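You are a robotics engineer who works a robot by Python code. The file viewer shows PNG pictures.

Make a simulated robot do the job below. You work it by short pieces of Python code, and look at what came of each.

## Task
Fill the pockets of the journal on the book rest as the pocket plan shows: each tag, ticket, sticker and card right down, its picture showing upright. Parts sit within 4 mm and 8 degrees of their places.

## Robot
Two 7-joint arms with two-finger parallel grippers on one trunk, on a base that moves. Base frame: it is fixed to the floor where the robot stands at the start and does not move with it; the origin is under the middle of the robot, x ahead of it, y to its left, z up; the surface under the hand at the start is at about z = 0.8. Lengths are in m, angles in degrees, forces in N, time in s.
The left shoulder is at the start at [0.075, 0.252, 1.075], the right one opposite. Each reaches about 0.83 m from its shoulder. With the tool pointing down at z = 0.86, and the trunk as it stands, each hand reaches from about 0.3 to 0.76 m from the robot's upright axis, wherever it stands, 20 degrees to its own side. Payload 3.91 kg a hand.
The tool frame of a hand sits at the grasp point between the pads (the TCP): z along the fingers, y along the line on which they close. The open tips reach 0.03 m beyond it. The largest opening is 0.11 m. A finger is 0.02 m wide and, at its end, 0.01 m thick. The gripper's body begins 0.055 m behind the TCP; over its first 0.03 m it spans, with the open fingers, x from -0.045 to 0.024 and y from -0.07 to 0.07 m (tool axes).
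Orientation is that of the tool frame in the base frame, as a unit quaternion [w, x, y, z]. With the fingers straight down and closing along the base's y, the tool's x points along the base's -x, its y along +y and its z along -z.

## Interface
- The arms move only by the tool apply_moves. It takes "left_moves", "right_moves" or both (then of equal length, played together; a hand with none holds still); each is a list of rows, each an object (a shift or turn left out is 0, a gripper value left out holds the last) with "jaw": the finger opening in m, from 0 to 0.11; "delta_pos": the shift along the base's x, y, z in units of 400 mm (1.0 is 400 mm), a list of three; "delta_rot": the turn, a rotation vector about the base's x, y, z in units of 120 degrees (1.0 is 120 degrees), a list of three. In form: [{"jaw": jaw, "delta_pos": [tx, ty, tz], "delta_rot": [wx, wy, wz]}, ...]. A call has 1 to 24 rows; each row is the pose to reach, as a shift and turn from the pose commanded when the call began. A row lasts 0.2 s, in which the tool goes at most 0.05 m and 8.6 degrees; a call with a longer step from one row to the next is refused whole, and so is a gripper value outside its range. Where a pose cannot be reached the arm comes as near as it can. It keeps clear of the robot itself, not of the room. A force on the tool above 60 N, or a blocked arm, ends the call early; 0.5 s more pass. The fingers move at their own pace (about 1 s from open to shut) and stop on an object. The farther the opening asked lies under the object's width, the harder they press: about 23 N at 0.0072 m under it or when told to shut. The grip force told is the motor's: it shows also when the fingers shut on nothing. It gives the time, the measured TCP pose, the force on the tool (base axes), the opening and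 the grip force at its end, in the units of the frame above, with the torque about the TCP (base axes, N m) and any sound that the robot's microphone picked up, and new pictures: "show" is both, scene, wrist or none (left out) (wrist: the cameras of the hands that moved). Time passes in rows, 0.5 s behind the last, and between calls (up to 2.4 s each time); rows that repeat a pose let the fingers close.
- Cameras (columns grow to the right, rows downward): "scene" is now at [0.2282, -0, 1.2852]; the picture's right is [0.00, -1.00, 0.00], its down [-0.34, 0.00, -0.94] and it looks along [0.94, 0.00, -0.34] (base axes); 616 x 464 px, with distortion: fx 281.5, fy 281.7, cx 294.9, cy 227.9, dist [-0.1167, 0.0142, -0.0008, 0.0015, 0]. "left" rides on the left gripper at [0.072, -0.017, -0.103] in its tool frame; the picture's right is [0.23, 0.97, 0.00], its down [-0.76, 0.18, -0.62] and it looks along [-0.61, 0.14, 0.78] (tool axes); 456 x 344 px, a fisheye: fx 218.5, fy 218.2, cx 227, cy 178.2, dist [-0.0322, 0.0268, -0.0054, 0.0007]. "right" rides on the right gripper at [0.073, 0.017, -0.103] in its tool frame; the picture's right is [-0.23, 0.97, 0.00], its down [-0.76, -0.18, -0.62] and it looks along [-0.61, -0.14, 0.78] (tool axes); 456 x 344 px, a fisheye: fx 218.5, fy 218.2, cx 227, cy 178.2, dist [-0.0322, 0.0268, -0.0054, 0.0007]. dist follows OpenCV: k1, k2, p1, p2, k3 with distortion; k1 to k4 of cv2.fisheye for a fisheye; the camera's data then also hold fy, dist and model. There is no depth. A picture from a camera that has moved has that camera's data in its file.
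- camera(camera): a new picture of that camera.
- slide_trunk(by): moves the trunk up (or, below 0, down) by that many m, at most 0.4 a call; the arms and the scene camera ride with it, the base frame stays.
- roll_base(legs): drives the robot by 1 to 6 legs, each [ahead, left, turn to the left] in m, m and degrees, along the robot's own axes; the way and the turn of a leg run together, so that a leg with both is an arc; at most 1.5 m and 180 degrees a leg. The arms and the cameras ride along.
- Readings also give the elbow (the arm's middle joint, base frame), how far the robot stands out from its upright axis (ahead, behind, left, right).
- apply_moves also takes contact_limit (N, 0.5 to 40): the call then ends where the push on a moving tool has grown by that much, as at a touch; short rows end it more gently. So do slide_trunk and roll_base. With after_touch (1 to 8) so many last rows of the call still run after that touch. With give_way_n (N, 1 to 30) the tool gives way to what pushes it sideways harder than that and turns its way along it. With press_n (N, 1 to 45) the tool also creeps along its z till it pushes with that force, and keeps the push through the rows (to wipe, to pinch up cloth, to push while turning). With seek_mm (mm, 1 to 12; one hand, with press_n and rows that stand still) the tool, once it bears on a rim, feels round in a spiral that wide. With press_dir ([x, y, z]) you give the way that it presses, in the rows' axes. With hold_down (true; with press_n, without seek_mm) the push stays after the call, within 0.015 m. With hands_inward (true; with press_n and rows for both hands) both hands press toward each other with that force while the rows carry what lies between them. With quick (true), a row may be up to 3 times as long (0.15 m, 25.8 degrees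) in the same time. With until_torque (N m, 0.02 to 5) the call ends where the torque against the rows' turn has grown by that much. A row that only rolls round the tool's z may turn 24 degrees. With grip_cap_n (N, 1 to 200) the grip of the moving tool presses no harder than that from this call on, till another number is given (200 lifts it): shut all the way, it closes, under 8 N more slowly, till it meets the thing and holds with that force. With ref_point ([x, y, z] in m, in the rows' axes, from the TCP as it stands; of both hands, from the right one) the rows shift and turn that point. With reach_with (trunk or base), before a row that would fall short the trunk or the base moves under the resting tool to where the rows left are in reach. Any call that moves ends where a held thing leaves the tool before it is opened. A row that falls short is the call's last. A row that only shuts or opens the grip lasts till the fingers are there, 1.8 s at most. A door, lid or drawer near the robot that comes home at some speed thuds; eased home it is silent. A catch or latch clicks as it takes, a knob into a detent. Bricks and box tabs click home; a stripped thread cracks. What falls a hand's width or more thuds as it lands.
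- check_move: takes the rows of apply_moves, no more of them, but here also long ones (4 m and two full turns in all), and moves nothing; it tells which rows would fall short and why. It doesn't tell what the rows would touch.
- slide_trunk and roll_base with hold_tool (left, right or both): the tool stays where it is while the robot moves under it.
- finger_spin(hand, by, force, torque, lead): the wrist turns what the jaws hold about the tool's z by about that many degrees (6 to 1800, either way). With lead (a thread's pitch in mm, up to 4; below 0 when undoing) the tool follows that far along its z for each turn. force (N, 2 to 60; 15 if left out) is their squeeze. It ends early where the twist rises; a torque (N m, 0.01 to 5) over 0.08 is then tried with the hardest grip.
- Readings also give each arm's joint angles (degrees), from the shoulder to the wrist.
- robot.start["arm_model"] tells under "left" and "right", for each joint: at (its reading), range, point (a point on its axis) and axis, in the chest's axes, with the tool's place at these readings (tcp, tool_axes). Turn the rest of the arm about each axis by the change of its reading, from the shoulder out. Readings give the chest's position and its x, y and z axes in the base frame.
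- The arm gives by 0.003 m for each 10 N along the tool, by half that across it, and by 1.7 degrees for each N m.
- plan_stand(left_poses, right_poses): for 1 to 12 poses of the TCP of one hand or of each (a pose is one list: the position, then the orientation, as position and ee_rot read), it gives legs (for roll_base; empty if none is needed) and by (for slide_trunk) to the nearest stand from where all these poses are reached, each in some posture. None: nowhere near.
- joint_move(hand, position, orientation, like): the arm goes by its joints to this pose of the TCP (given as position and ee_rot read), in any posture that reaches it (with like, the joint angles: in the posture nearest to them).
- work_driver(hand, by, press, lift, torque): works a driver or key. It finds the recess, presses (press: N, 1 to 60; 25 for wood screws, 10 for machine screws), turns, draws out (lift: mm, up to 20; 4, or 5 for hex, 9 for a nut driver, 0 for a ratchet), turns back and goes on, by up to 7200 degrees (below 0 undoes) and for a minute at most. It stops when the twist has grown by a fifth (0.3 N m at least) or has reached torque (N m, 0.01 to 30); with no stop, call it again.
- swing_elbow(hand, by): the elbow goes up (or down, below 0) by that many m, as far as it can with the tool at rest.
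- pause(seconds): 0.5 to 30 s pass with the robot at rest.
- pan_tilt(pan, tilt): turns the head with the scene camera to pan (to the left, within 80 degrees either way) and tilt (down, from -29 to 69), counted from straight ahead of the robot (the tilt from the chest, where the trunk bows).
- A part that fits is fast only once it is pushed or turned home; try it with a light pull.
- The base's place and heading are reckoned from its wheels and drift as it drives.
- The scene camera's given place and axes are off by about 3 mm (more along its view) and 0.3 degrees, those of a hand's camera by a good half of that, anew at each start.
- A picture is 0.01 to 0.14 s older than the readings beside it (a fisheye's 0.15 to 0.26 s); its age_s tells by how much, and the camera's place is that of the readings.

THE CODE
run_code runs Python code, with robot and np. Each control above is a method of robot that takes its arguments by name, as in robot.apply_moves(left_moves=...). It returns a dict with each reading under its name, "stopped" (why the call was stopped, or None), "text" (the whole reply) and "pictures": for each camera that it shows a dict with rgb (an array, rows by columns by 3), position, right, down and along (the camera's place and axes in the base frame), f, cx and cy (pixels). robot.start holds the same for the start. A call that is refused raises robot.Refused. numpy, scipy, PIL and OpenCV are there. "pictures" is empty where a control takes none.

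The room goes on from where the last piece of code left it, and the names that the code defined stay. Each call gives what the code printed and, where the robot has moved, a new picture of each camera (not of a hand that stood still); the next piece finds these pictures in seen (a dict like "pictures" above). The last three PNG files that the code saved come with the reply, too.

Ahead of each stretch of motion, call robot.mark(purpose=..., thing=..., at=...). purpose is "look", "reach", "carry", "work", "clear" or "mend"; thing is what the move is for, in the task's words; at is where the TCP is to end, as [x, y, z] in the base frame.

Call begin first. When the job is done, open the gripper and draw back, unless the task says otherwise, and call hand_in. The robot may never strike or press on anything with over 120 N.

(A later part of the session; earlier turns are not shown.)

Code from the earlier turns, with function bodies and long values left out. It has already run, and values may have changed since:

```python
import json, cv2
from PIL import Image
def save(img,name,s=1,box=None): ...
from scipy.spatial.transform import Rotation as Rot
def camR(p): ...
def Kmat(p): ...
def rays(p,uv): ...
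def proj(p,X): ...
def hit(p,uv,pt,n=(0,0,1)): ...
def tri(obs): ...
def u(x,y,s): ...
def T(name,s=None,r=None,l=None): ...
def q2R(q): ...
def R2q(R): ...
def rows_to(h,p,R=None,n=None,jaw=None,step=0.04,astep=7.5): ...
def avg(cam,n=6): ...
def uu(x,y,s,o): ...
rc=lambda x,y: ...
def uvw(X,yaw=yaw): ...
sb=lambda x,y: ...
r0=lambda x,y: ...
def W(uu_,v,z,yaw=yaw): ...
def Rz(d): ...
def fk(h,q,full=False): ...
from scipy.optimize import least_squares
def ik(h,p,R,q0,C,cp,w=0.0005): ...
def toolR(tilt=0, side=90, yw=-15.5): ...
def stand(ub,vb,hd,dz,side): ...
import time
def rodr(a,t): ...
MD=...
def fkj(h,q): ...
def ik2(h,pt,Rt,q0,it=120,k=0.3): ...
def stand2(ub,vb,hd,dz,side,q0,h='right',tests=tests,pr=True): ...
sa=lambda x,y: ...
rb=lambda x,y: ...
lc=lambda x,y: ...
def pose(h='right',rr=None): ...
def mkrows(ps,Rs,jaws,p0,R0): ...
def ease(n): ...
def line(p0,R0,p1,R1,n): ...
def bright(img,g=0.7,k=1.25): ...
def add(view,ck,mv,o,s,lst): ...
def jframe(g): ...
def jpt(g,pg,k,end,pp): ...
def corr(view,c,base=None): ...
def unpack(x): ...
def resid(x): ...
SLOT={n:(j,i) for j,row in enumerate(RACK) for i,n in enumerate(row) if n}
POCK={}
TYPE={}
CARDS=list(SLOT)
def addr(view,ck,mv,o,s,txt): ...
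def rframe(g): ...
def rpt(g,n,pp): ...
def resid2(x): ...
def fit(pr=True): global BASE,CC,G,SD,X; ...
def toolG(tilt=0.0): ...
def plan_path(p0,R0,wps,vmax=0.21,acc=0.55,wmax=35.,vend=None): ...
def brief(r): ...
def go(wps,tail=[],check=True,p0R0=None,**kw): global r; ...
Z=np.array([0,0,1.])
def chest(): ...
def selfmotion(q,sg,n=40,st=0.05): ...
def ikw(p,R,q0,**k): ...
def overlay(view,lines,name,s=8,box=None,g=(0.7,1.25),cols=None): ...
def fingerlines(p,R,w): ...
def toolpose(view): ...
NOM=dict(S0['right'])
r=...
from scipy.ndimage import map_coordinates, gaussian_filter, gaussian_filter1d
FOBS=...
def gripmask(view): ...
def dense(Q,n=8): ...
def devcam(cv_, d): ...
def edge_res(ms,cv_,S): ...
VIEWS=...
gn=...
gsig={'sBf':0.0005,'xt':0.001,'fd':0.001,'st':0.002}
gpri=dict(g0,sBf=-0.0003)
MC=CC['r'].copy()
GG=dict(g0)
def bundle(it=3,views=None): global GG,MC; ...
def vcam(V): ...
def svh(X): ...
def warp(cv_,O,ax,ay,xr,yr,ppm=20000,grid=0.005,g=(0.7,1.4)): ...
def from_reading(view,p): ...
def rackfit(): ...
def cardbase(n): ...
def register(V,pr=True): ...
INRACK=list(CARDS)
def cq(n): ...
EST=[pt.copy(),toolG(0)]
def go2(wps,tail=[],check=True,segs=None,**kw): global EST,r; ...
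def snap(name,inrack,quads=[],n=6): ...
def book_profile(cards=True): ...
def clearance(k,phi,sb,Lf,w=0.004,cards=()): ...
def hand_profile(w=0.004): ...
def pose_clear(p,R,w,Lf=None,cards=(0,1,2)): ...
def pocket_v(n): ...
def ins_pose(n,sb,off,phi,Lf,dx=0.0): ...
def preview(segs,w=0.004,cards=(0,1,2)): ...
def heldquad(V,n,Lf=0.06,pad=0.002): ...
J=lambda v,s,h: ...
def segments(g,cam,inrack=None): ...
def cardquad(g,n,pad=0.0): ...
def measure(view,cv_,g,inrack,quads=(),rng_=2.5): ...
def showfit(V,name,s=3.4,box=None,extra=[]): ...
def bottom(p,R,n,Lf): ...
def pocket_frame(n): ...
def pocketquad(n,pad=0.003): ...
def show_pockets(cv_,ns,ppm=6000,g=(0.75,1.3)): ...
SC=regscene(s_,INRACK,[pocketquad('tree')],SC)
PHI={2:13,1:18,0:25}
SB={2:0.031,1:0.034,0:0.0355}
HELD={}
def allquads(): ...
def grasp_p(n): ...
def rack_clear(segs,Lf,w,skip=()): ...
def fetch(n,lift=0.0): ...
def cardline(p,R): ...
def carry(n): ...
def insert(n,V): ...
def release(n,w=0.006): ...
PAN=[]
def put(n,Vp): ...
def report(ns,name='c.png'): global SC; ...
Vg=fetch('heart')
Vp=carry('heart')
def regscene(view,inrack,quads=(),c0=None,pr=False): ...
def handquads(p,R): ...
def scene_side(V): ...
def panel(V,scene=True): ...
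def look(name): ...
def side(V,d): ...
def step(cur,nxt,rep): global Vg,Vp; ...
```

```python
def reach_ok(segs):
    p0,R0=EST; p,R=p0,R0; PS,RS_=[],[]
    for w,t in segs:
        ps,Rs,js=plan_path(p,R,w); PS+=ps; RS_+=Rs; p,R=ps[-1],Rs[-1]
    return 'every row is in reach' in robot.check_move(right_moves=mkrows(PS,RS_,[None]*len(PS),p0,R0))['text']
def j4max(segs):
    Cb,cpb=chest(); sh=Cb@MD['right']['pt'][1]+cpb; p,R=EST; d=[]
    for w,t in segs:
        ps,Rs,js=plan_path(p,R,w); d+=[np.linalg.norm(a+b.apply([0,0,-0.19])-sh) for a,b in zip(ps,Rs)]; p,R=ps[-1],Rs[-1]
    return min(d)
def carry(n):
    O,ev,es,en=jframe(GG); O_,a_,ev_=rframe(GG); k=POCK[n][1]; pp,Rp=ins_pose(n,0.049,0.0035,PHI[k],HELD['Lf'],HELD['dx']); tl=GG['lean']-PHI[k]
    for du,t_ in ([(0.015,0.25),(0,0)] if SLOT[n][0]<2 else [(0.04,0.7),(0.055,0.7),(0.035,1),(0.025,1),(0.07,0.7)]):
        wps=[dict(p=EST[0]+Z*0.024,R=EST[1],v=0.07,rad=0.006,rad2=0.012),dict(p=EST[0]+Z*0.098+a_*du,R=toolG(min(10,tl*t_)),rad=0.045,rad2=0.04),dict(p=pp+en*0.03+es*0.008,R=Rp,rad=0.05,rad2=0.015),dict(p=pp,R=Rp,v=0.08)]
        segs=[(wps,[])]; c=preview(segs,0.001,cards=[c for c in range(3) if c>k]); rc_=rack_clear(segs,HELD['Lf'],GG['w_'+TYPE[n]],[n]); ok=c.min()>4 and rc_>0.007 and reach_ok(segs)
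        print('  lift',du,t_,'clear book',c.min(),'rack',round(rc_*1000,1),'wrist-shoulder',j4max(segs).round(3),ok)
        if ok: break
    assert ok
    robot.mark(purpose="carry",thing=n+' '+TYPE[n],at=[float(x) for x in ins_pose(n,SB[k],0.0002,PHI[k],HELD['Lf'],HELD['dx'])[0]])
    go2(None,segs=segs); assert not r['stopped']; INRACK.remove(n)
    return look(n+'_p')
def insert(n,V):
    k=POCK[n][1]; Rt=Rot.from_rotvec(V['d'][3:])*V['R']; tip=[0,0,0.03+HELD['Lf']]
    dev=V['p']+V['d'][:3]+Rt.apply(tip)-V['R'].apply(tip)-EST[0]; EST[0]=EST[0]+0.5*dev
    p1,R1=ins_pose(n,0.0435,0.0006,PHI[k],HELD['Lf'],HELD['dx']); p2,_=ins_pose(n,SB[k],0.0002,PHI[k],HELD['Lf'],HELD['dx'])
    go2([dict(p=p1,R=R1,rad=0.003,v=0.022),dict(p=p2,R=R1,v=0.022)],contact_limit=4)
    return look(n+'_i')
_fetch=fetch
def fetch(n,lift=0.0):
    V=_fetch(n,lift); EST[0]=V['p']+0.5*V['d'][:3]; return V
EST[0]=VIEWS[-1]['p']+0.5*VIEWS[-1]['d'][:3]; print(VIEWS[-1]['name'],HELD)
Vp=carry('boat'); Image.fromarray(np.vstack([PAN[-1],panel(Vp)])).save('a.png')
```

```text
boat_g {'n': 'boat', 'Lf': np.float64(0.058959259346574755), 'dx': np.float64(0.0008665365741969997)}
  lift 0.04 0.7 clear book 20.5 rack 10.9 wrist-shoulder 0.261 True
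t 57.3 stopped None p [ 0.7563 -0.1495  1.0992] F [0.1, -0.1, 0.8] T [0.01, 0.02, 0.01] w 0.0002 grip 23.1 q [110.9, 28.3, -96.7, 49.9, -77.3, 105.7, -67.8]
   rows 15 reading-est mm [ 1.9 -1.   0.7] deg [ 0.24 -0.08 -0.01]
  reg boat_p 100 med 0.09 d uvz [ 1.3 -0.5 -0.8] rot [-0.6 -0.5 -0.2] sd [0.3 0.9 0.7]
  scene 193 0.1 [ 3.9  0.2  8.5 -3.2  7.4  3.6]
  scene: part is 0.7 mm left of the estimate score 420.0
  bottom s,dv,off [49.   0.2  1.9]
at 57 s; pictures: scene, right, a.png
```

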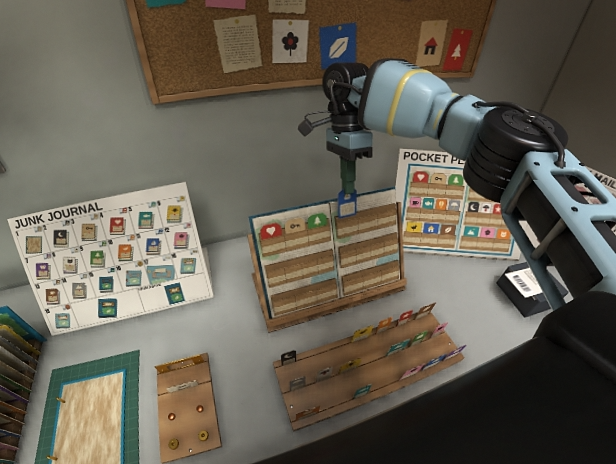

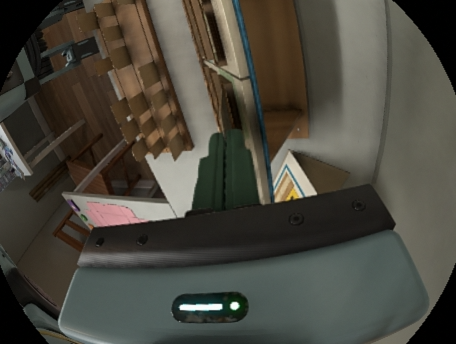

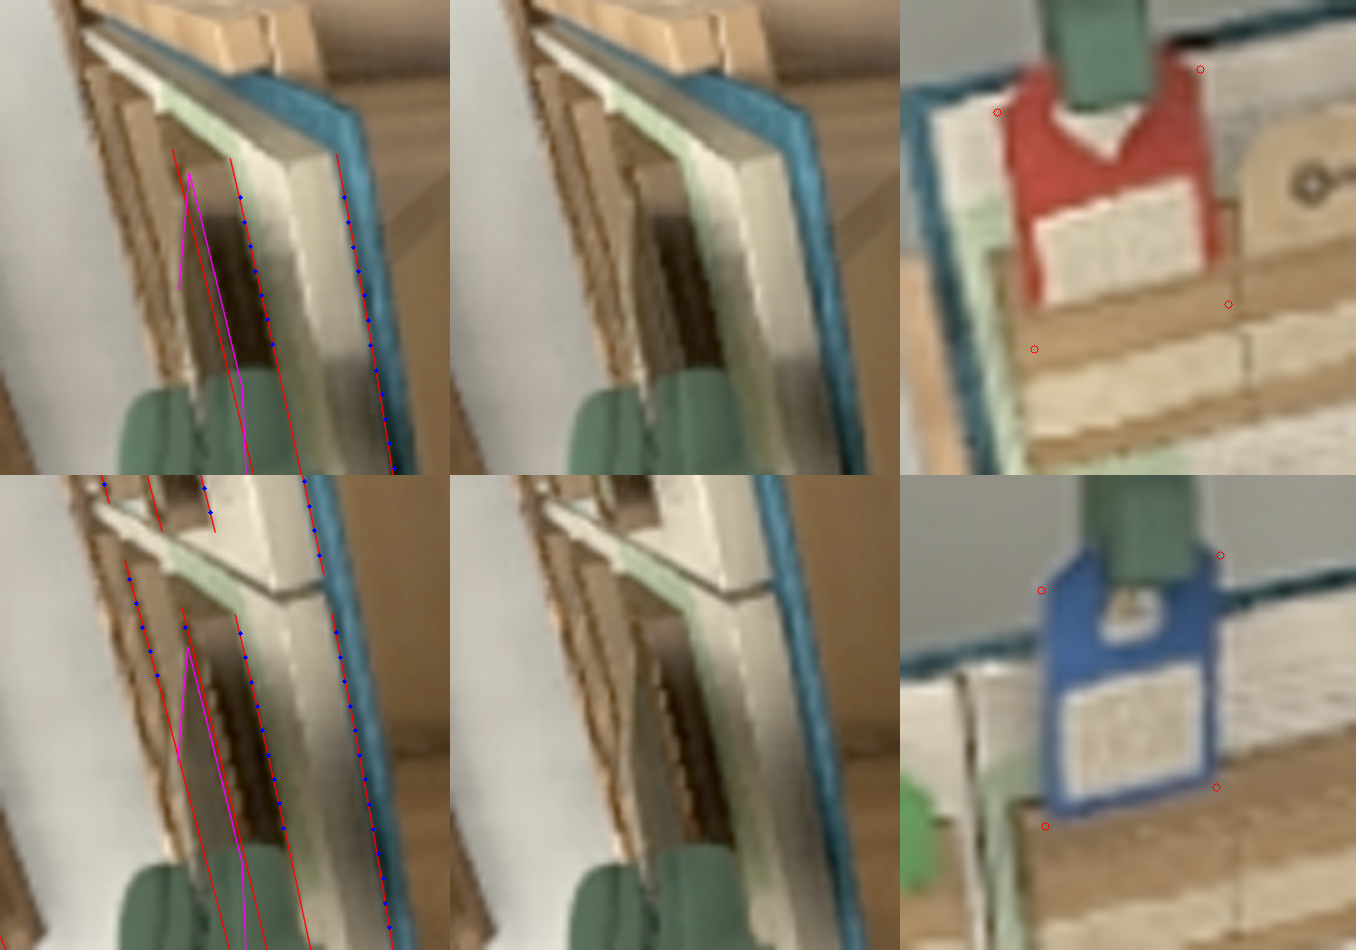

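```python
step('boat','sun',['boat']); a1=np.array(Image.open('a.png'))
step('sun','butterfly',['tree','boat','sun']); a2=np.array(Image.open('a.png'))
Image.fromarray(a1).save('c.png')
```

```text
t 58.6 stopped None p [ 0.7521 -0.1488  1.0794] F [-0.1, 0.2, 0.2] T [0.02, 0.01, -0.03] w 0.0002 grip 22.7 q [109.4, 29.7, -96.7, 53.0, -77.6, 103.8, -66.3]
   rows 5 reading-est mm [ 1.1 -1.3 -0.6] deg [ 0.07 -0.06 -0.06]
  reg boat_i 81 med 0.1 d uvz [ 0.7 -0.7  0.6] rot [-0.3 -0.2  0.9] sd [0.3 0.9 0.6]
  scene 192 0.1 [ 4.   0.2  8.4 -3.3  7.4  3.4]
  scene: part is 1.3 mm left of the estimate score 347.0
  bottom s,dv,off [31.9  0.6 -0.3]
t 59.2 stopped None p [ 0.7521 -0.1489  1.0795] F [0.3, 0.7, -0.1] T [0.02, 0.02, -0.03] w 0.0058 grip 0.1 q [109.4, 29.7, -96.7, 53.0, -77.6, 103.8, -66.3]
   rows 1 reading-est mm [ 1.1 -1.4 -0.5] deg [ 0.07 -0.06 -0.06]
  clear book [18.4 32.4 46.9 63. ] 18.4 rack 30.3
t 62.9 stopped None p [0.5211 0.0124 0.8931] F [0.2, 0.2, 0.7] T [0.02, 0.01, -0.02] w 0.0 grip 23.4 q [92.5, 51.5, -110.0, 130.5, -114.2, 73.2, -6.4]
   rows 15 reading-est mm [ 2.  -2.1  1. ] deg [0.27 0.21 0.18]
  reg sun_g 122 med 0.11 d uvz [ 1.2 -2.5  1. ] rot [-4.4  0.2  0.1] sd [0.1 0.2 0.1]
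  held sun Lf 59.8 dx 2.5 du -1.2
  lift 0.015 0.25 clear book 21.3 rack 18.9 wrist-shoulder 0.311 True
t 66.4 stopped None p [ 0.7419 -0.1995  1.0993] F [-0.2, 0.2, 0.9] T [0.0, 0.02, 0.0] w 0.0 grip 23.7 q [111.4, 31.5, -97.6, 46.7, -78.9, 106.7, -75.0]
   rows 14 reading-est mm [ 2.   0.7 -0. ] deg [-0.01  0.11  0.45]
  reg sun_p 102 med 0.1 d uvz [ 0.7  1.1 -1.9] rot [ 0.8 -3.1  1.5] sd [0.4 1.2 1.7]
  scene 193 0.11 [ 4.   0.3  8.2 -3.2  7.4  3.7]
  scene: part is -0.7 mm left of the estimate score 114.0
  bottom s,dv,off [47.7  0.5  1.9]
t 68.4 stopped None p [ 0.735  -0.1986  1.0806] F [0.6, 0.1, 0.3] T [-0.04, -0.13, -0.04] w 0.0 grip 22.9 q [110.0, 33.7, -97.5, 50.8, -79.0, 104.6, -73.0]
   rows 5 reading-est mm [-1.4  0.6 -0.2] deg [-0.05 -0.05  0.28]
  reg sun_i 103 med 0.1 d uvz [-0.8 -0.2 -0.2] rot [-0.3 -0.7 -0.1] sd [0.2 0.6 0.6]
  scene 190 0.1 [ 3.8  0.3  8.2 -3.1  7.6  3.7]
  scene: part is 0.5 mm left of the estimate score 141.0
  bottom s,dv,off [30.4  0.3  0.8]
t 69.0 stopped None p [ 0.7354 -0.1992  1.0803] F [0.8, -0.3, -0.6] T [-0.02, -0.02, 0.02] w 0.0058 grip 0.1 q [110.0, 33.8, -97.5, 51.0, -79.0, 104.6, -72.9]
   rows 1 reading-est mm [-1.   0.  -0.5] deg [ 0.02 -0.14  0.27]
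  clear book [18.6 33.7 50.  70.3] 18.6 rack 24.0
t 72.9 stopped None p [ 0.4031 -0.1852  0.8937] F [1.0, -0.1, 0.5] T [-0.05, -0.09, -0.03] w 0.0002 grip 23.8 q [92.4, 95.2, -111.5, 130.5, -111.8, 65.0, -50.2]
   rows 16 reading-est mm [-1.5  0.6  1.6] deg [0.09 0.07 0.02]
  reg butterfly_g 37 med 0.09 d uvz [-0.9 -0.8  1.6] rot [-0.2 -0.1 -0.1] sd [0.1 0.3 0.4]
  held butterfly Lf 60.4 dx 0.8 du 0.9
  lift 0.04 0.7 clear book 21.8 rack 11.8 wrist-shoulder 0.315 True
t 76.3 stopped None p [ 0.7272 -0.249   1.0986] F [-0.4, -0.1, 0.6] T [-0.01, 0.02, 0.01] w 0.0002 grip 23.2 q [110.6, 33.2, -97.0, 40.3, -81.9, 107.6, -83.1]
   rows 15 reading-est mm [ 1.  -0.2 -1.3] deg [0.22 0.16 0.26]
  reg butterfly_p 101 med 0.1 d uvz [-0.4  0.4 -0.5] rot [-0.  -0.1 -0.9] sd [0.2 0.6 0.7]
  scene 194 0.1 [ 3.8  0.2  8.4 -3.3  7.3  3.5]
  scene: part is 2.2 mm left of the estimate score 673.0
  bottom s,dv,off [48.4  2.7  3.7]
at 76 s; pictures: scene, right, b.png, a.png, c.png
```

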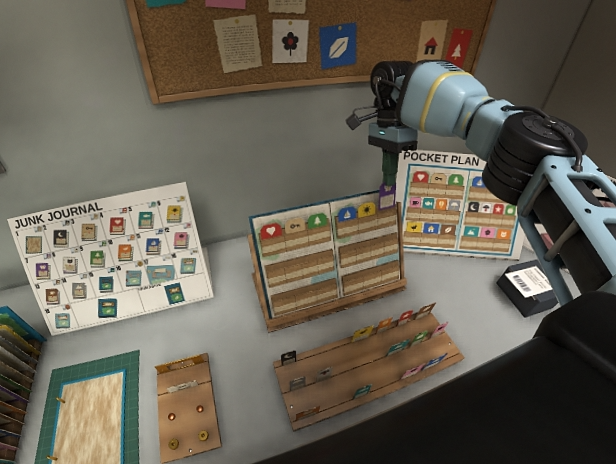

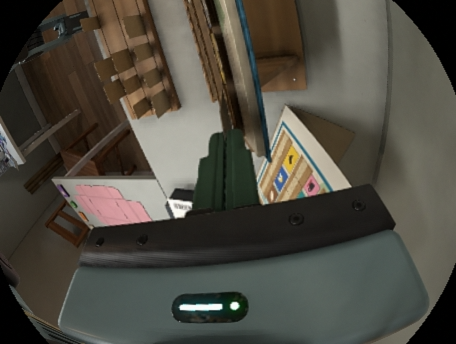

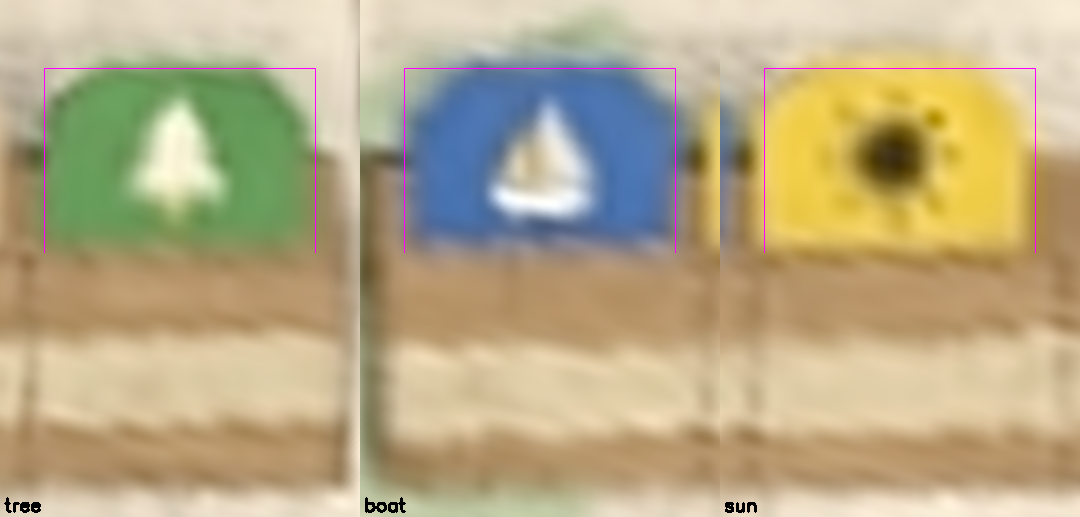

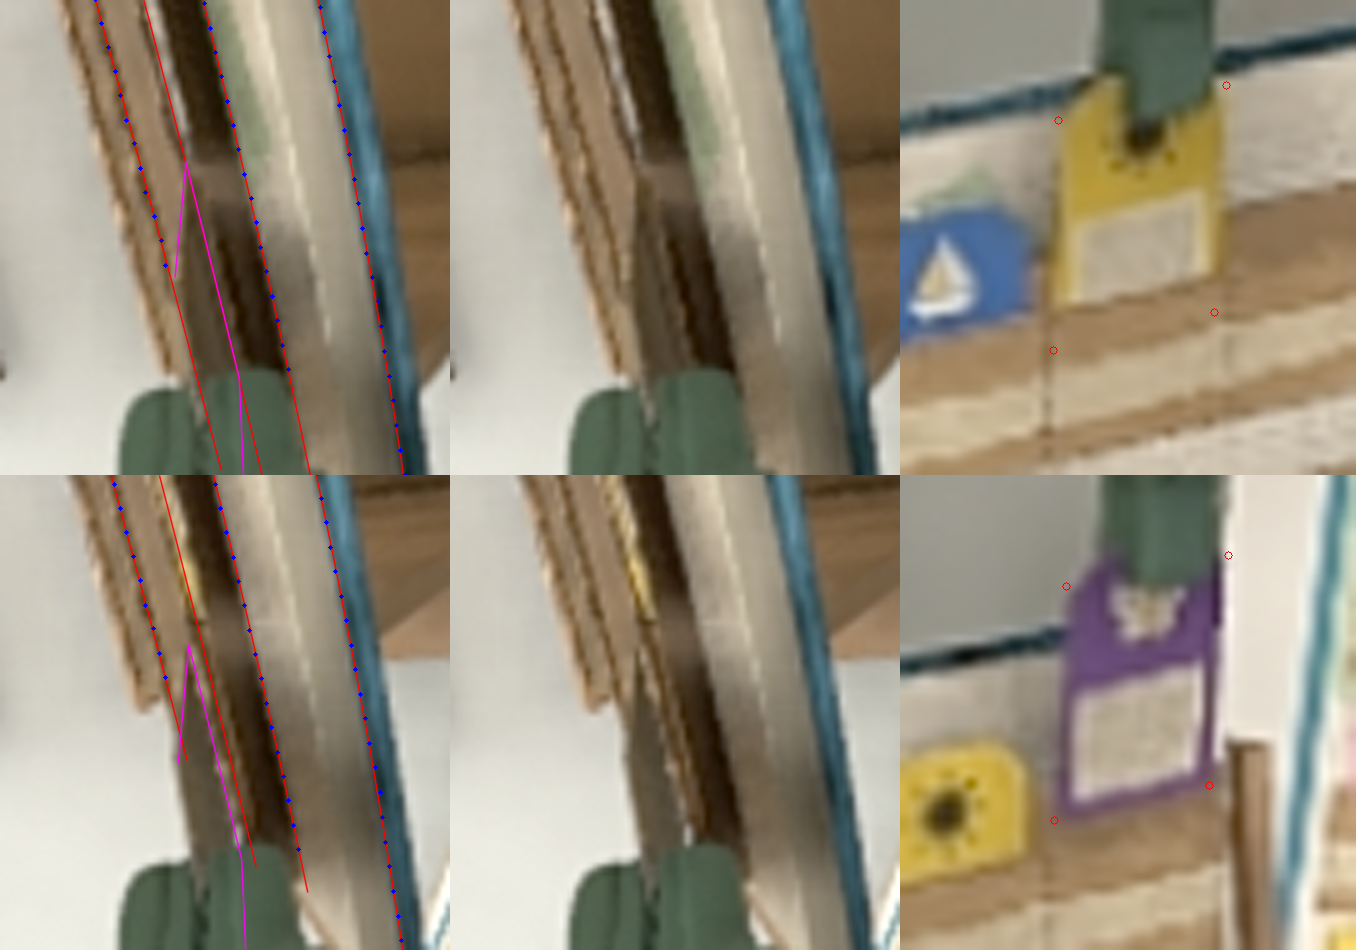

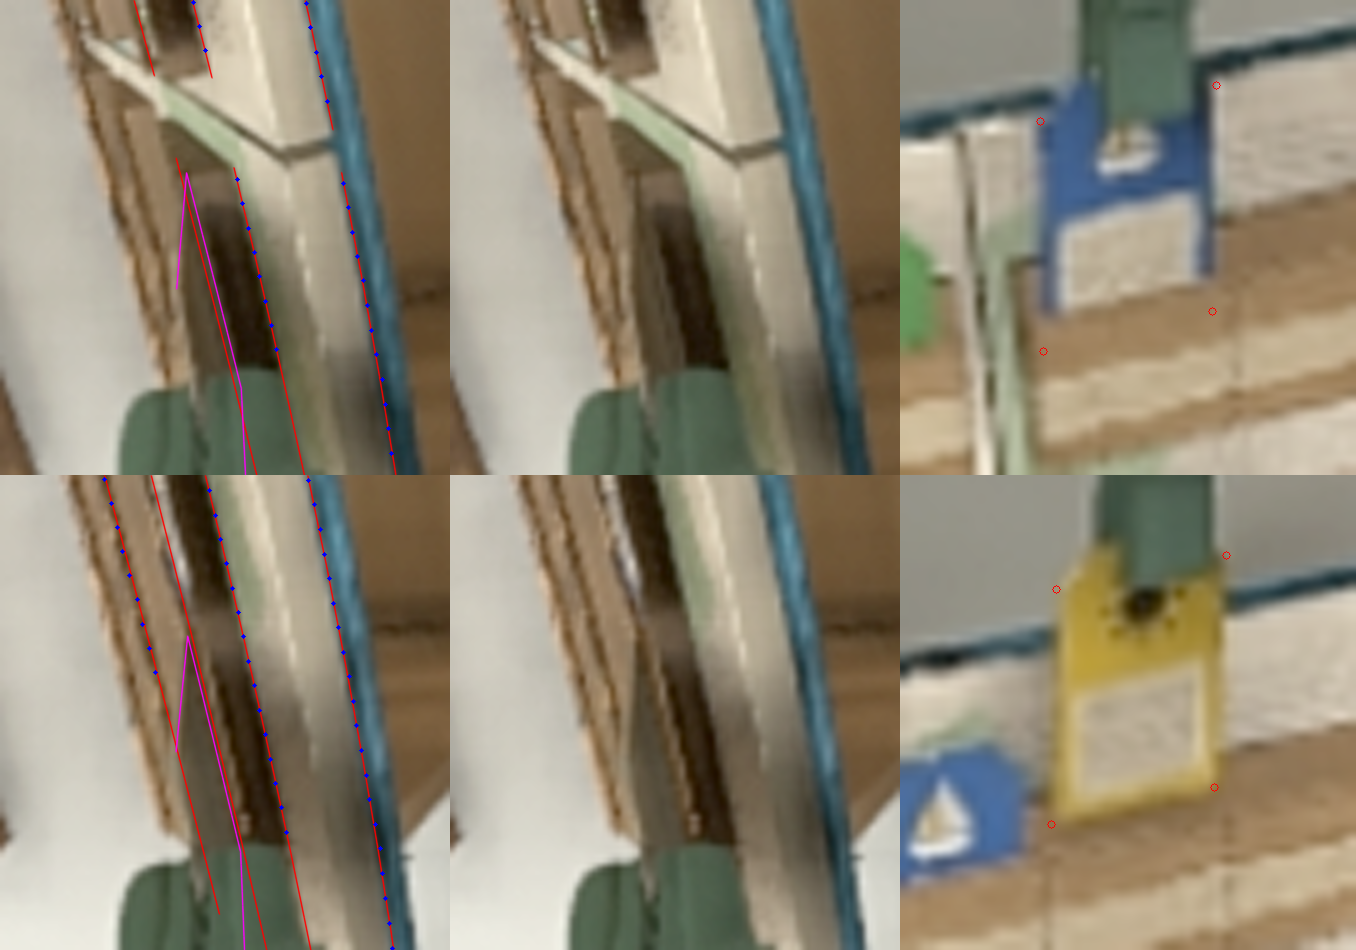

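```python
def scene_side(V,c=None):
    n=HELD['n']; pt=V['p']+V['d'][:3]; Rt=Rot.from_rotvec(V['d'][3:])*V['R']
    if c is None:
        s_=avg('scene',6); c=corr(s_,regscene(s_,INRACK,allquads()+[heldquad(V,n,HELD['Lf'])]+handquads(pt,Rt),SC)); V['sc']=c
    xs=np.arange(-0.03,0.03001,0.0001); zs=0.03+np.linspace(HELD['Lf']-0.026,HELD['Lf']-0.012,15); Xg,Zg=np.meshgrid(xs+HELD['dx'],zs)
    q=proj(c,pt+Rt.apply(np.c_[Xg.ravel(),0*Xg.ravel(),Zg.ravel()])); im=c['rgb'].astype(float)
    pr=np.stack([map_coordinates(im[...,ch],[q[:,1],q[:,0]],order=3).reshape(Xg.shape).mean(0) for ch in range(3)],1)
    Gd=np.linalg.norm(gaussian_filter1d(pr,6,axis=0,order=1),axis=1); w=int((0.044 if TYPE[n] in('tag','card') else 0.032)/2*1e4); ds=np.arange(-35,36); best=None
    for lw in range(w-55,w-25,2):
        sc_=np.array([np.log(Gd[300+d+np.array([-w,-lw,lw,w])]+0.5).mean() for d in ds])
        if best is None or sc_.max()>best[0]: best=(sc_.max(),ds[sc_.argmax()]/10,lw/10)
    print('  scene: part is %.1f mm left of the estimate'%best[1],'score %.2f'%np.exp(best[0]),'label',best[2]); return best[1]
side(Vp,-2.2); d=scene_side(Vp,Vp['sc']); side(Vp,d); Image.fromarray(panel(Vp)).save('a.png')
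```

```text
bottom s,dv,off [48.4  0.5  3.7]
  scene: part is 2.2 mm left of the estimate score 4.13 label 18.7
  bottom s,dv,off [48.4  2.7  3.7]
at 76 s; pictures: a.png
```

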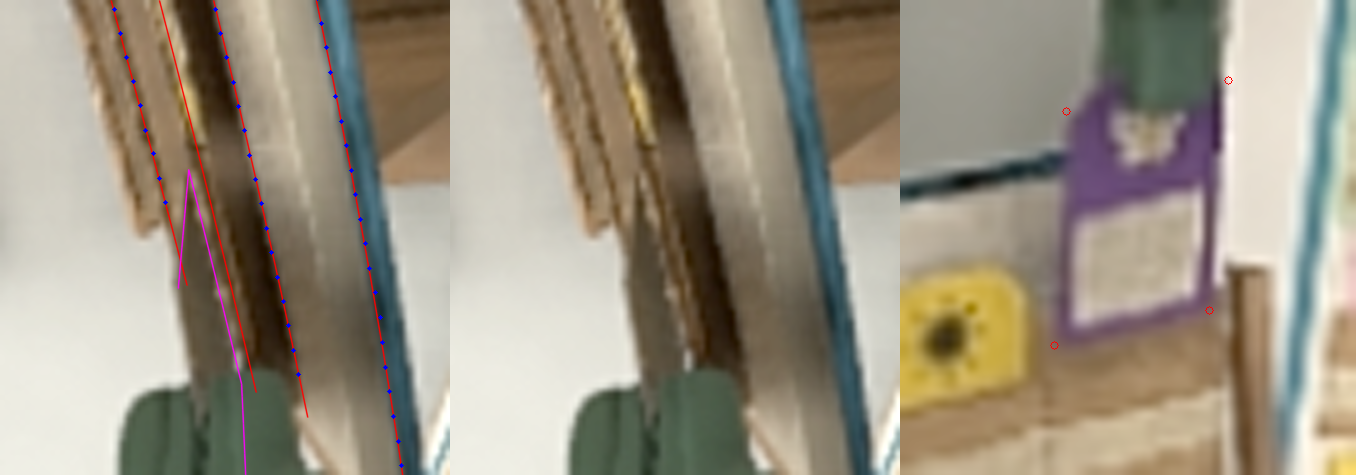

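```python
step('butterfly','cup',['boat','sun','butterfly'])
```

```text
t 77.8 stopped None p [ 0.7239 -0.2477  1.0815] F [0.1, 0.5, -0.3] T [-0.02, 0.04, 0.01] w 0.0002 grip 22.7 q [109.1, 34.7, -96.9, 43.1, -82.0, 105.8, -81.8]
   rows 5 reading-est mm [1.2 0.1 0.1] deg [0.03 0.03 0.18]
  reg butterfly_i 80 med 0.09 d uvz [ 0.2 -0.9 -0.5] rot [-0.5 -0.7  0.6] sd [0.3 0.7 0.6]
  scene: part is 1.5 mm left of the estimate score 3.07 label 18.1
  bottom s,dv,off [30.7  0.6 -0.2]
t 78.6 stopped None p [ 0.724  -0.2476  1.0814] F [0.6, 0.4, -0.5] T [-0.01, -0.01, 0.02] w 0.006 grip 0.1 q [109.1, 34.7, -96.9, 43.1, -82.0, 105.8, -81.7]
   rows 1 reading-est mm [ 1.3  0.2 -0. ] deg [0.03 0.03 0.18]
  clear book [18.4 32.9 46.5 62.8] 18.4 rack 30.3
t 82.3 stopped None p [ 0.4571 -0.2008  0.8863] F [0.9, 0.4, 0.6] T [0.0, -0.05, -0.03] w 0.0 grip 23.0 q [88.5, 86.0, -105.4, 120.9, -107.7, 65.0, -51.3]
   rows 15 reading-est mm [-0.2  0.1 -1.5] deg [0.   0.   0.25]
  reg cup_g 60 med 0.1 d uvz [-0.3 -1.3 -1.1] rot [ 0.3 -0.6 -0.9] sd [0.1 0.2 0.2]
  held cup Lf 53.4 dx 1.3 du 0.3
  lift 0.015 0.25 clear book 9.0 rack 23.4 wrist-shoulder 0.356 True
t 86.5 stopped None p [0.7633 0.0376 1.0281] F [-0.1, 0.2, -0.3] T [0.01, -0.02, 0.0] w 0.0 grip 22.9 q [104.2, 19.6, -94.8, 70.4, -80.0, 92.4, -39.6]
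   rows 16 reading-est mm [ 0.8 -0.3 -1.7] deg [-0.02  0.02  0.19]
  reg cup_p 95 med 0.21 d uvz [-1.1 -1.1  0.4] rot [ 0.2 -0.7  2.2] sd [0.1 0.2 0.4]
  scene: part is -2.0 mm left of the estimate score 1.68 label 12.3
  bottom s,dv,off [48.9 -3.1  4.6]
at 87 s; pictures: scene, right, b.png, a.png
```

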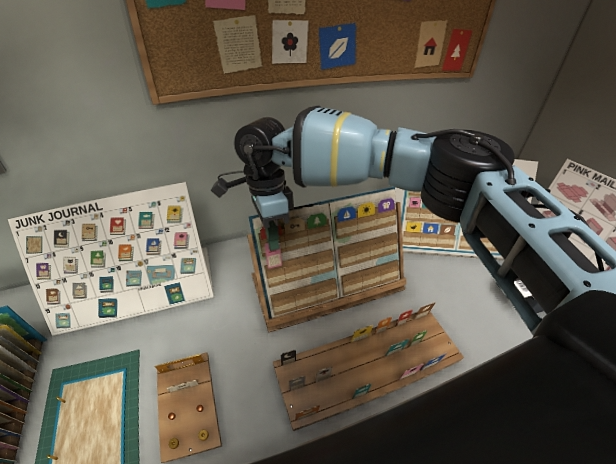

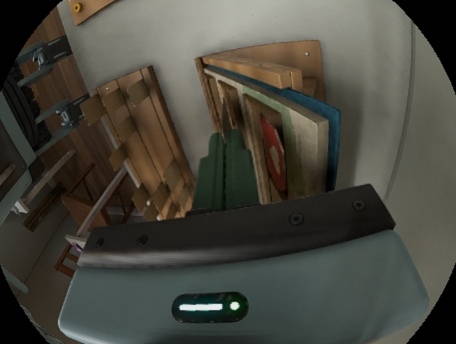

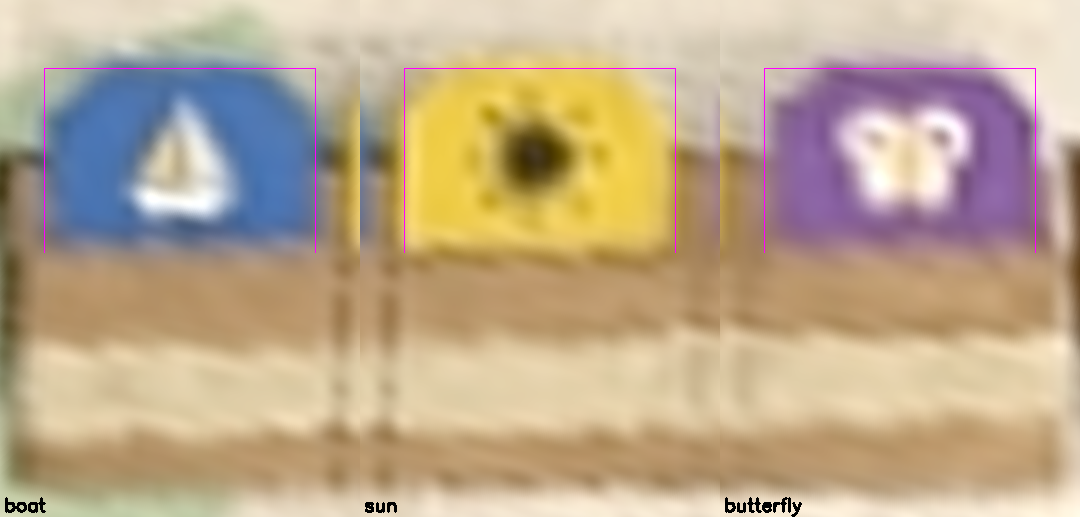

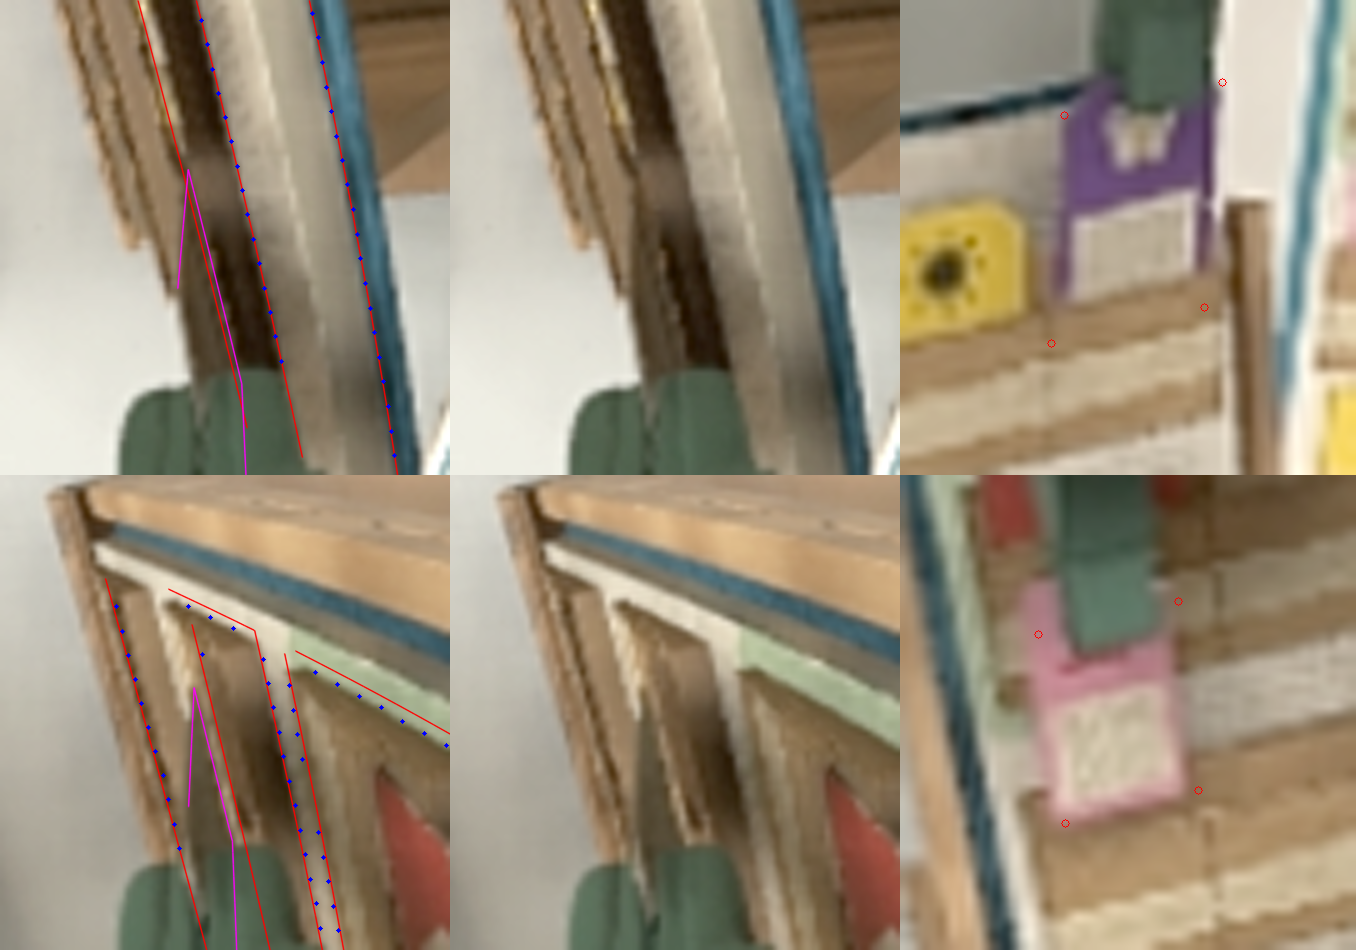

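```python
from scipy.sparse import lil_matrix
def bundle(it=2,views=None):
    global GG,MC
    views=views or VIEWS; ng=len(gn)
    for k in range(it):
        for V in views: V['ms']=measure(V['v'],vcam(V),GG,V['inrack'],V['quads'],2.5 if k==0 else 1.5); V['cam0']=V['v']['position']
        def fv(V,g,mc,d): return np.r_[edge_res(V['ms'],devcam(corr(V['v'],mc),d),segments(g,V['cam0']))/0.4,d[:3]/0.001,d[3:]/0.0015]
        def fg(g,mc):
            nc=corr(NOM,mc)
            return np.r_[np.concatenate([(proj(nc,[sx*g['xt'],sg*(w/2+g['fd']),0.03])[0]-uv)/0.2 for w,sg,sx,uv in FOBS]),mc[:3]/.002,mc[3:]/.003,[(g[n]-gpri[n])/s for n,s in gsig.items()]]
        def un(x): g=dict(GG); g.update(zip(gn,x[:ng])); return g,x[ng:ng+6]
        def f(x):
            g,mc=un(x); return np.concatenate([fv(V,g,mc,x[ng+6+6*m:][:6]) for m,V in enumerate(views)]+[fg(g,mc)])
        ln=np.cumsum([0]+[len(V['ms'])+6 for V in views])
        def jac(x):
            f0=f(x); Jm=np.zeros((len(f0),len(x)))
            for i in range(ng+6):
                y=x.copy(); y[i]+=1e-6; Jm[:,i]=(f(y)-f0)/1e-6
            for c in range(6):
                y=x.copy(); y[ng+6+c::6]+=1e-6; df=(f(y)-f0)/1e-6
                for m in range(len(views)): Jm[ln[m]:ln[m+1],ng+6+6*m+c]=df[ln[m]:ln[m+1]]
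            return Jm
        x=np.r_[[GG[n] for n in gn],MC,np.concatenate([V['d'] for V in views])]
        s=least_squares(f,x,jac,x_scale='jac',loss='cauchy',f_scale=2.0,max_nfev=10); x=s.x
        GG.update(zip(gn,x[:ng])); MC=x[ng:ng+6].copy()
        for m_,V in enumerate(views): V['d']=x[ng+6+6*m_:][:6].copy()
    sd=np.sqrt(np.diag(np.linalg.pinv(s.jac.T@s.jac)))
    print('; '.join('%s %.4f(%.4f)'%(n,GG[n],s_) for n,s_ in zip(gn,sd))); print('mount',MC*1000); O_,a,ev=rframe(GG)
    for V in views:
        e=edge_res(V['ms'],vcam(V),segments(GG,V['cam0'])); d=V['d']; print(V['name'],len(e),np.median(np.abs(e)).round(2),(np.r_[d[:3]@a,d[:3]@ev,d[2:]]*1000).round(1))
GGold=dict(GG); MCold=MC.copy()
for n in('sM','sC'): pass
t0=time.time(); bundle(2); print(time.time()-t0)
side(Vp,0); Image.fromarray(panel(Vp)).save('a.png'); showfit(Vp,'b.png',6,(150,30,350,210))
```

```text
u0 0.6596(0.0004); v0 0.0963(0.0004); z0 0.8343(0.0005); yaw -15.9949(0.0829); lean 28.1883(0.0691); a 0.0078(0.0001); b 0.1678(0.0002); pitch 0.0737(0.0001); sTp 0.0552(0.0004); hFt 0.0076(0.0002); sBf -0.0001(0.0004); hBf 0.0018(0.0001); pw 0.1737(0.0002); ptop 0.2354(0.0004); ru 0.4958(0.0004); rv 0.0979(0.0004); rz 0.8180(0.0006); ryaw -16.0492(0.0872); rp 0.0548(0.0001); Fv 0.1992(0.0003); xt 0.0093(0.0001); fd 0.0009(0.0001); st 0.0020(0.0001); hM 0.0063(0.0001); hC -0.0076(0.0001)
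mount [-0.8372  0.1528 -0.6915 -3.7023  0.8279 -1.2157]
C 199 0.1 [-0.1  0.8  0.7  0.2  0.7  1.6]
D 196 0.1 [-0.7 -0.3 -0.1  1.  -0.3 -0.2]
E 180 0.11 [ 0.1  0.1  0.1 -1.7 -1.1 -0.3]
F 217 0.2 [-0.9  1.3 -1.6 -0.8 -0.3 -1.8]
G 247 0.16 [ 0.1  0.5 -1.5  2.4  1.1  1. ]
tree_h 174 0.11 [-1.2 -0.2  0.2  0.   3.5  0.7]
tree_g 167 0.12 [ 1.  -0.2 -0.1 -1.2  1.3  0.5]
tree_p 121 0.1 [ 0.6  2.1  0.7  1.3  1.  -1.7]
key_g 141 0.13 [-0.8 -0.5  0.3 -2.3 -0.2 -1. ]
key_p 106 0.09 [ 0.3 -0.1  0.2  0.2  0.4  0.3]
key_i 95 0.1 [-0.3  0.5 -0.4  0.  -2.2 -0.5]
heart_g 106 0.19 [-0.2 -0.2  0.1 -1.7  0.   0.8]
heart_p 59 0.1 [-0.8 -0.   0.1  0.1  0.3  0.2]
heart_i 47 0.09 [ 1.1  0.1 -0.3  0.   0.  -0.3]
boat_g 80 0.11 [ 1.  -0.5 -0.2 -0.2 -0.7 -1.6]
boat_p 99 0.08 [ 1.5  0.1 -0.3 -0.   0.  -0.8]
boat_i 82 0.09 [ 0.9 -0.5  1.   0.   0.6  0.7]
sun_g 122 0.12 [ 1.  -1.7  0.8 -3.6 -0.  -0.4]
sun_p 102 0.1 [ 0.9  1.1 -1.3  1.5 -2.8  1.4]
sun_i 104 0.1 [-0.7  0.   0.2  0.1 -0.2 -0.4]
butterfly_g 38 0.09 [-1.  -0.4  1.4 -0.2 -0.1  0.2]
butterfly_p 101 0.08 [-0.4  0.7 -0.1  0.5  0.5 -1.6]
butterfly_i 80 0.09 [ 0.2 -0.6 -0.  -0.2 -0.2  0.3]
cup_g 61 0.08 [-0.5 -0.9 -1.1  0.3 -0.6 -0.4]
cup_p 96 0.14 [-1.  -0.6  0.2  0.4  0.6  2.1]
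14.909379005432129
  bottom s,dv,off [49.  -1.   4.8]
at 87 s; pictures: a.png, b.png
```

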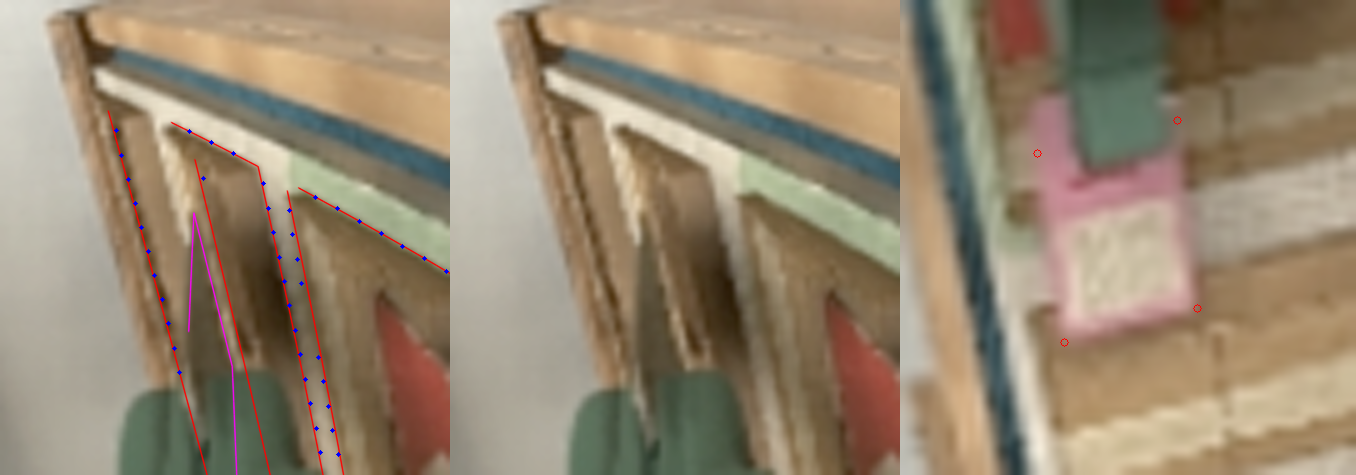

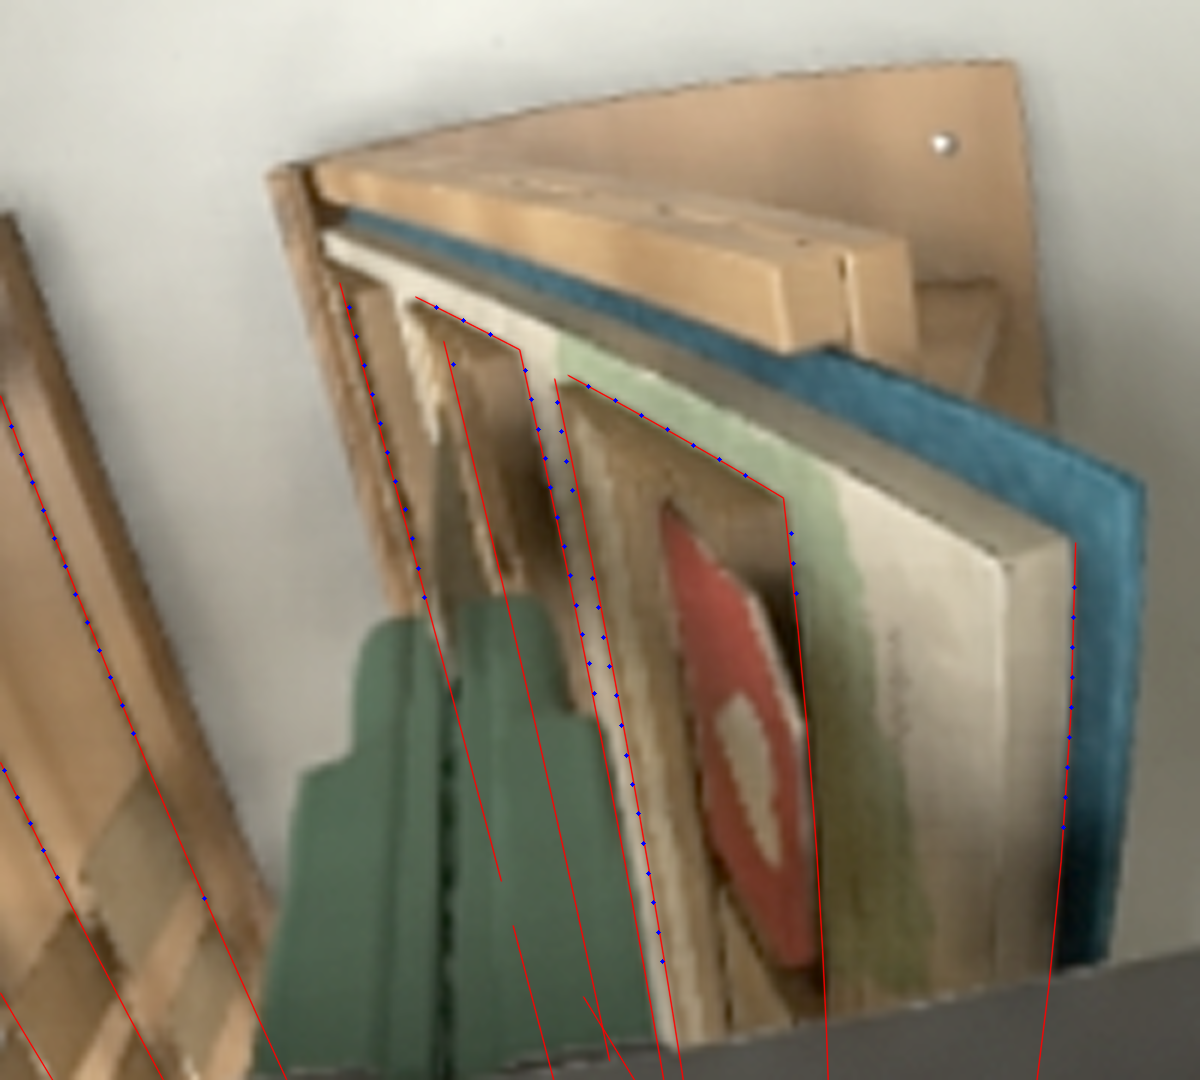

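```python
for n in CARDS: GG['dv_'+n]=-0.0010
Vg_=[v for v in VIEWS if v['name']=='tree_g'][0]; ZF=(Vg_['p']+Vg_['d'][:3])[2]-0.03-0.0588
SC=regscene(Vp['sc'] and avg('scene',6),INRACK,allquads()+[heldquad(Vp,'cup',0.055)]+handquads(*EST),SC,True)
def look(name):
    n=HELD['n']; V=snap(name,INRACK,allquads(),6); V['quads'].append(heldquad(V,n,HELD['Lf'])); pt=register(V); VIEWS.append(V)
    V['ds']=scene_side(V); side(V,0); return V
Vi=insert('cup',Vp); Image.fromarray(panel(Vi)).save('a.png')
print(pose_clear(Vi['p']+Vi['d'][:3],EST[1],0.006,cards=(2,)))
```

```text
scene 191 0.1 [ 3.5  0.4  8.3 -3.3  7.7  3.9]
t 87.7 stopped None p [0.761  0.0377 1.0143] F [-0.2, 0.3, 0.9] T [0.02, 0.01, 0.01] w 0.0 grip 23.0 q [102.9, 19.5, -95.3, 70.6, -80.9, 91.1, -39.4]
   rows 4 reading-est mm [ 0.8 -1.3  0.5] deg [-0.01  0.05  0.24]
  reg cup_i 74 med 0.13 d uvz [1.6 0.7 2.3] rot [ 0.4 -0.9  0.4] sd [0.1 0.3 0.4]
  scene: part is -0.3 mm left of the estimate score 2.30 label 13.3
  bottom s,dv,off [36.8  0.7 -0.6]
0.002547711515519193
at 88 s; pictures: scene, right, a.png
```

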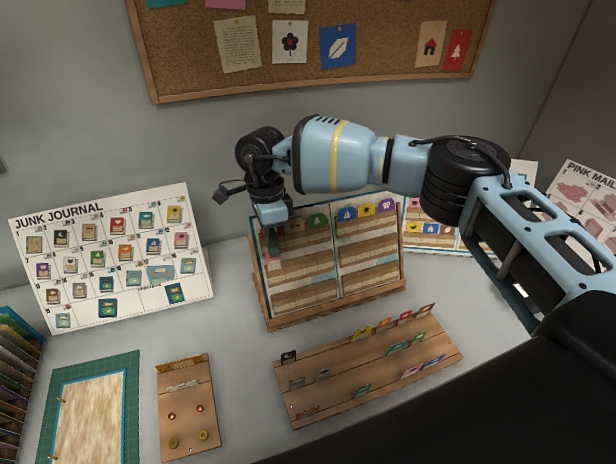

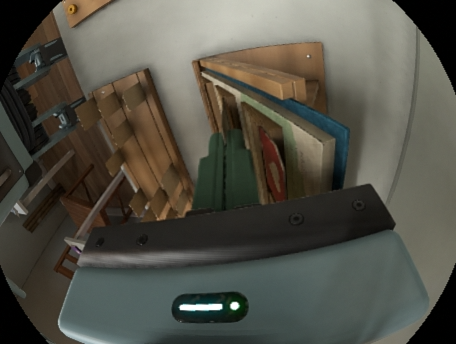

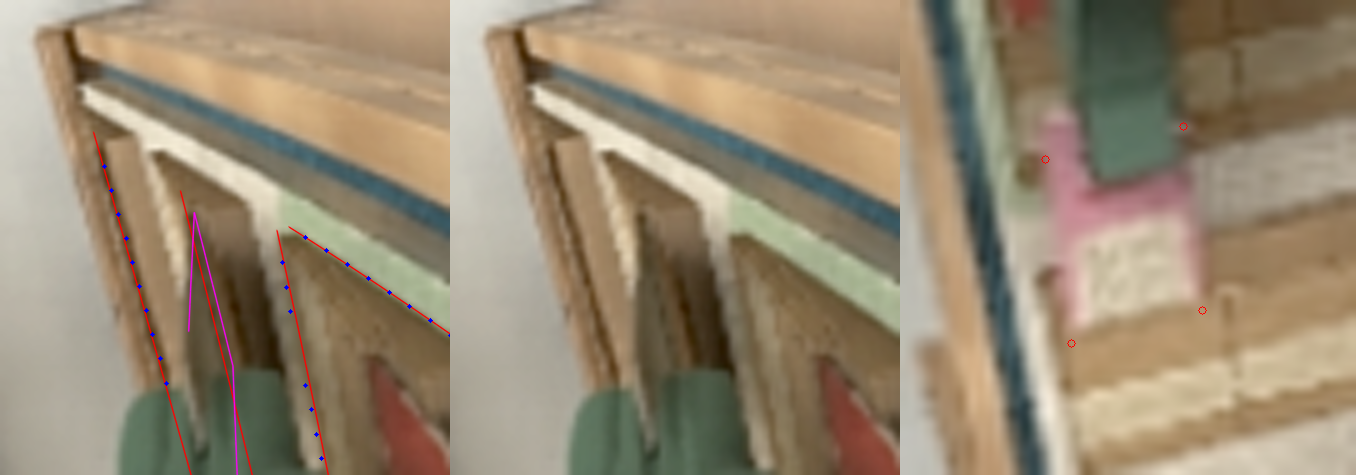

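```python
release('cup')
V=look('cup_r'); VIEWS.pop(); Image.fromarray(panel(V)).save('a.png')
```

```text
t 88.3 stopped None p [0.761  0.0377 1.0143] F [0.8, 0.4, 0.2] T [-0.02, 0.0, 0.03] w 0.0059 grip 0.0 q [102.9, 19.5, -95.3, 70.6, -80.9, 91.1, -39.4]
   rows 1 reading-est mm [ 0.8 -1.3  0.5] deg [-0.03 -0.11  0.24]
  reg cup_r 70 med 0.1 d uvz [0.9 0.5 0.8] rot [ 0.4 -0.8  0.2] sd [0.1 0.3 0.4]
  scene: part is 1.6 mm left of the estimate score 2.05 label 12.5
  bottom s,dv,off [35.2  0.5 -0.5]
at 88 s; pictures: scene, right, a.png
```

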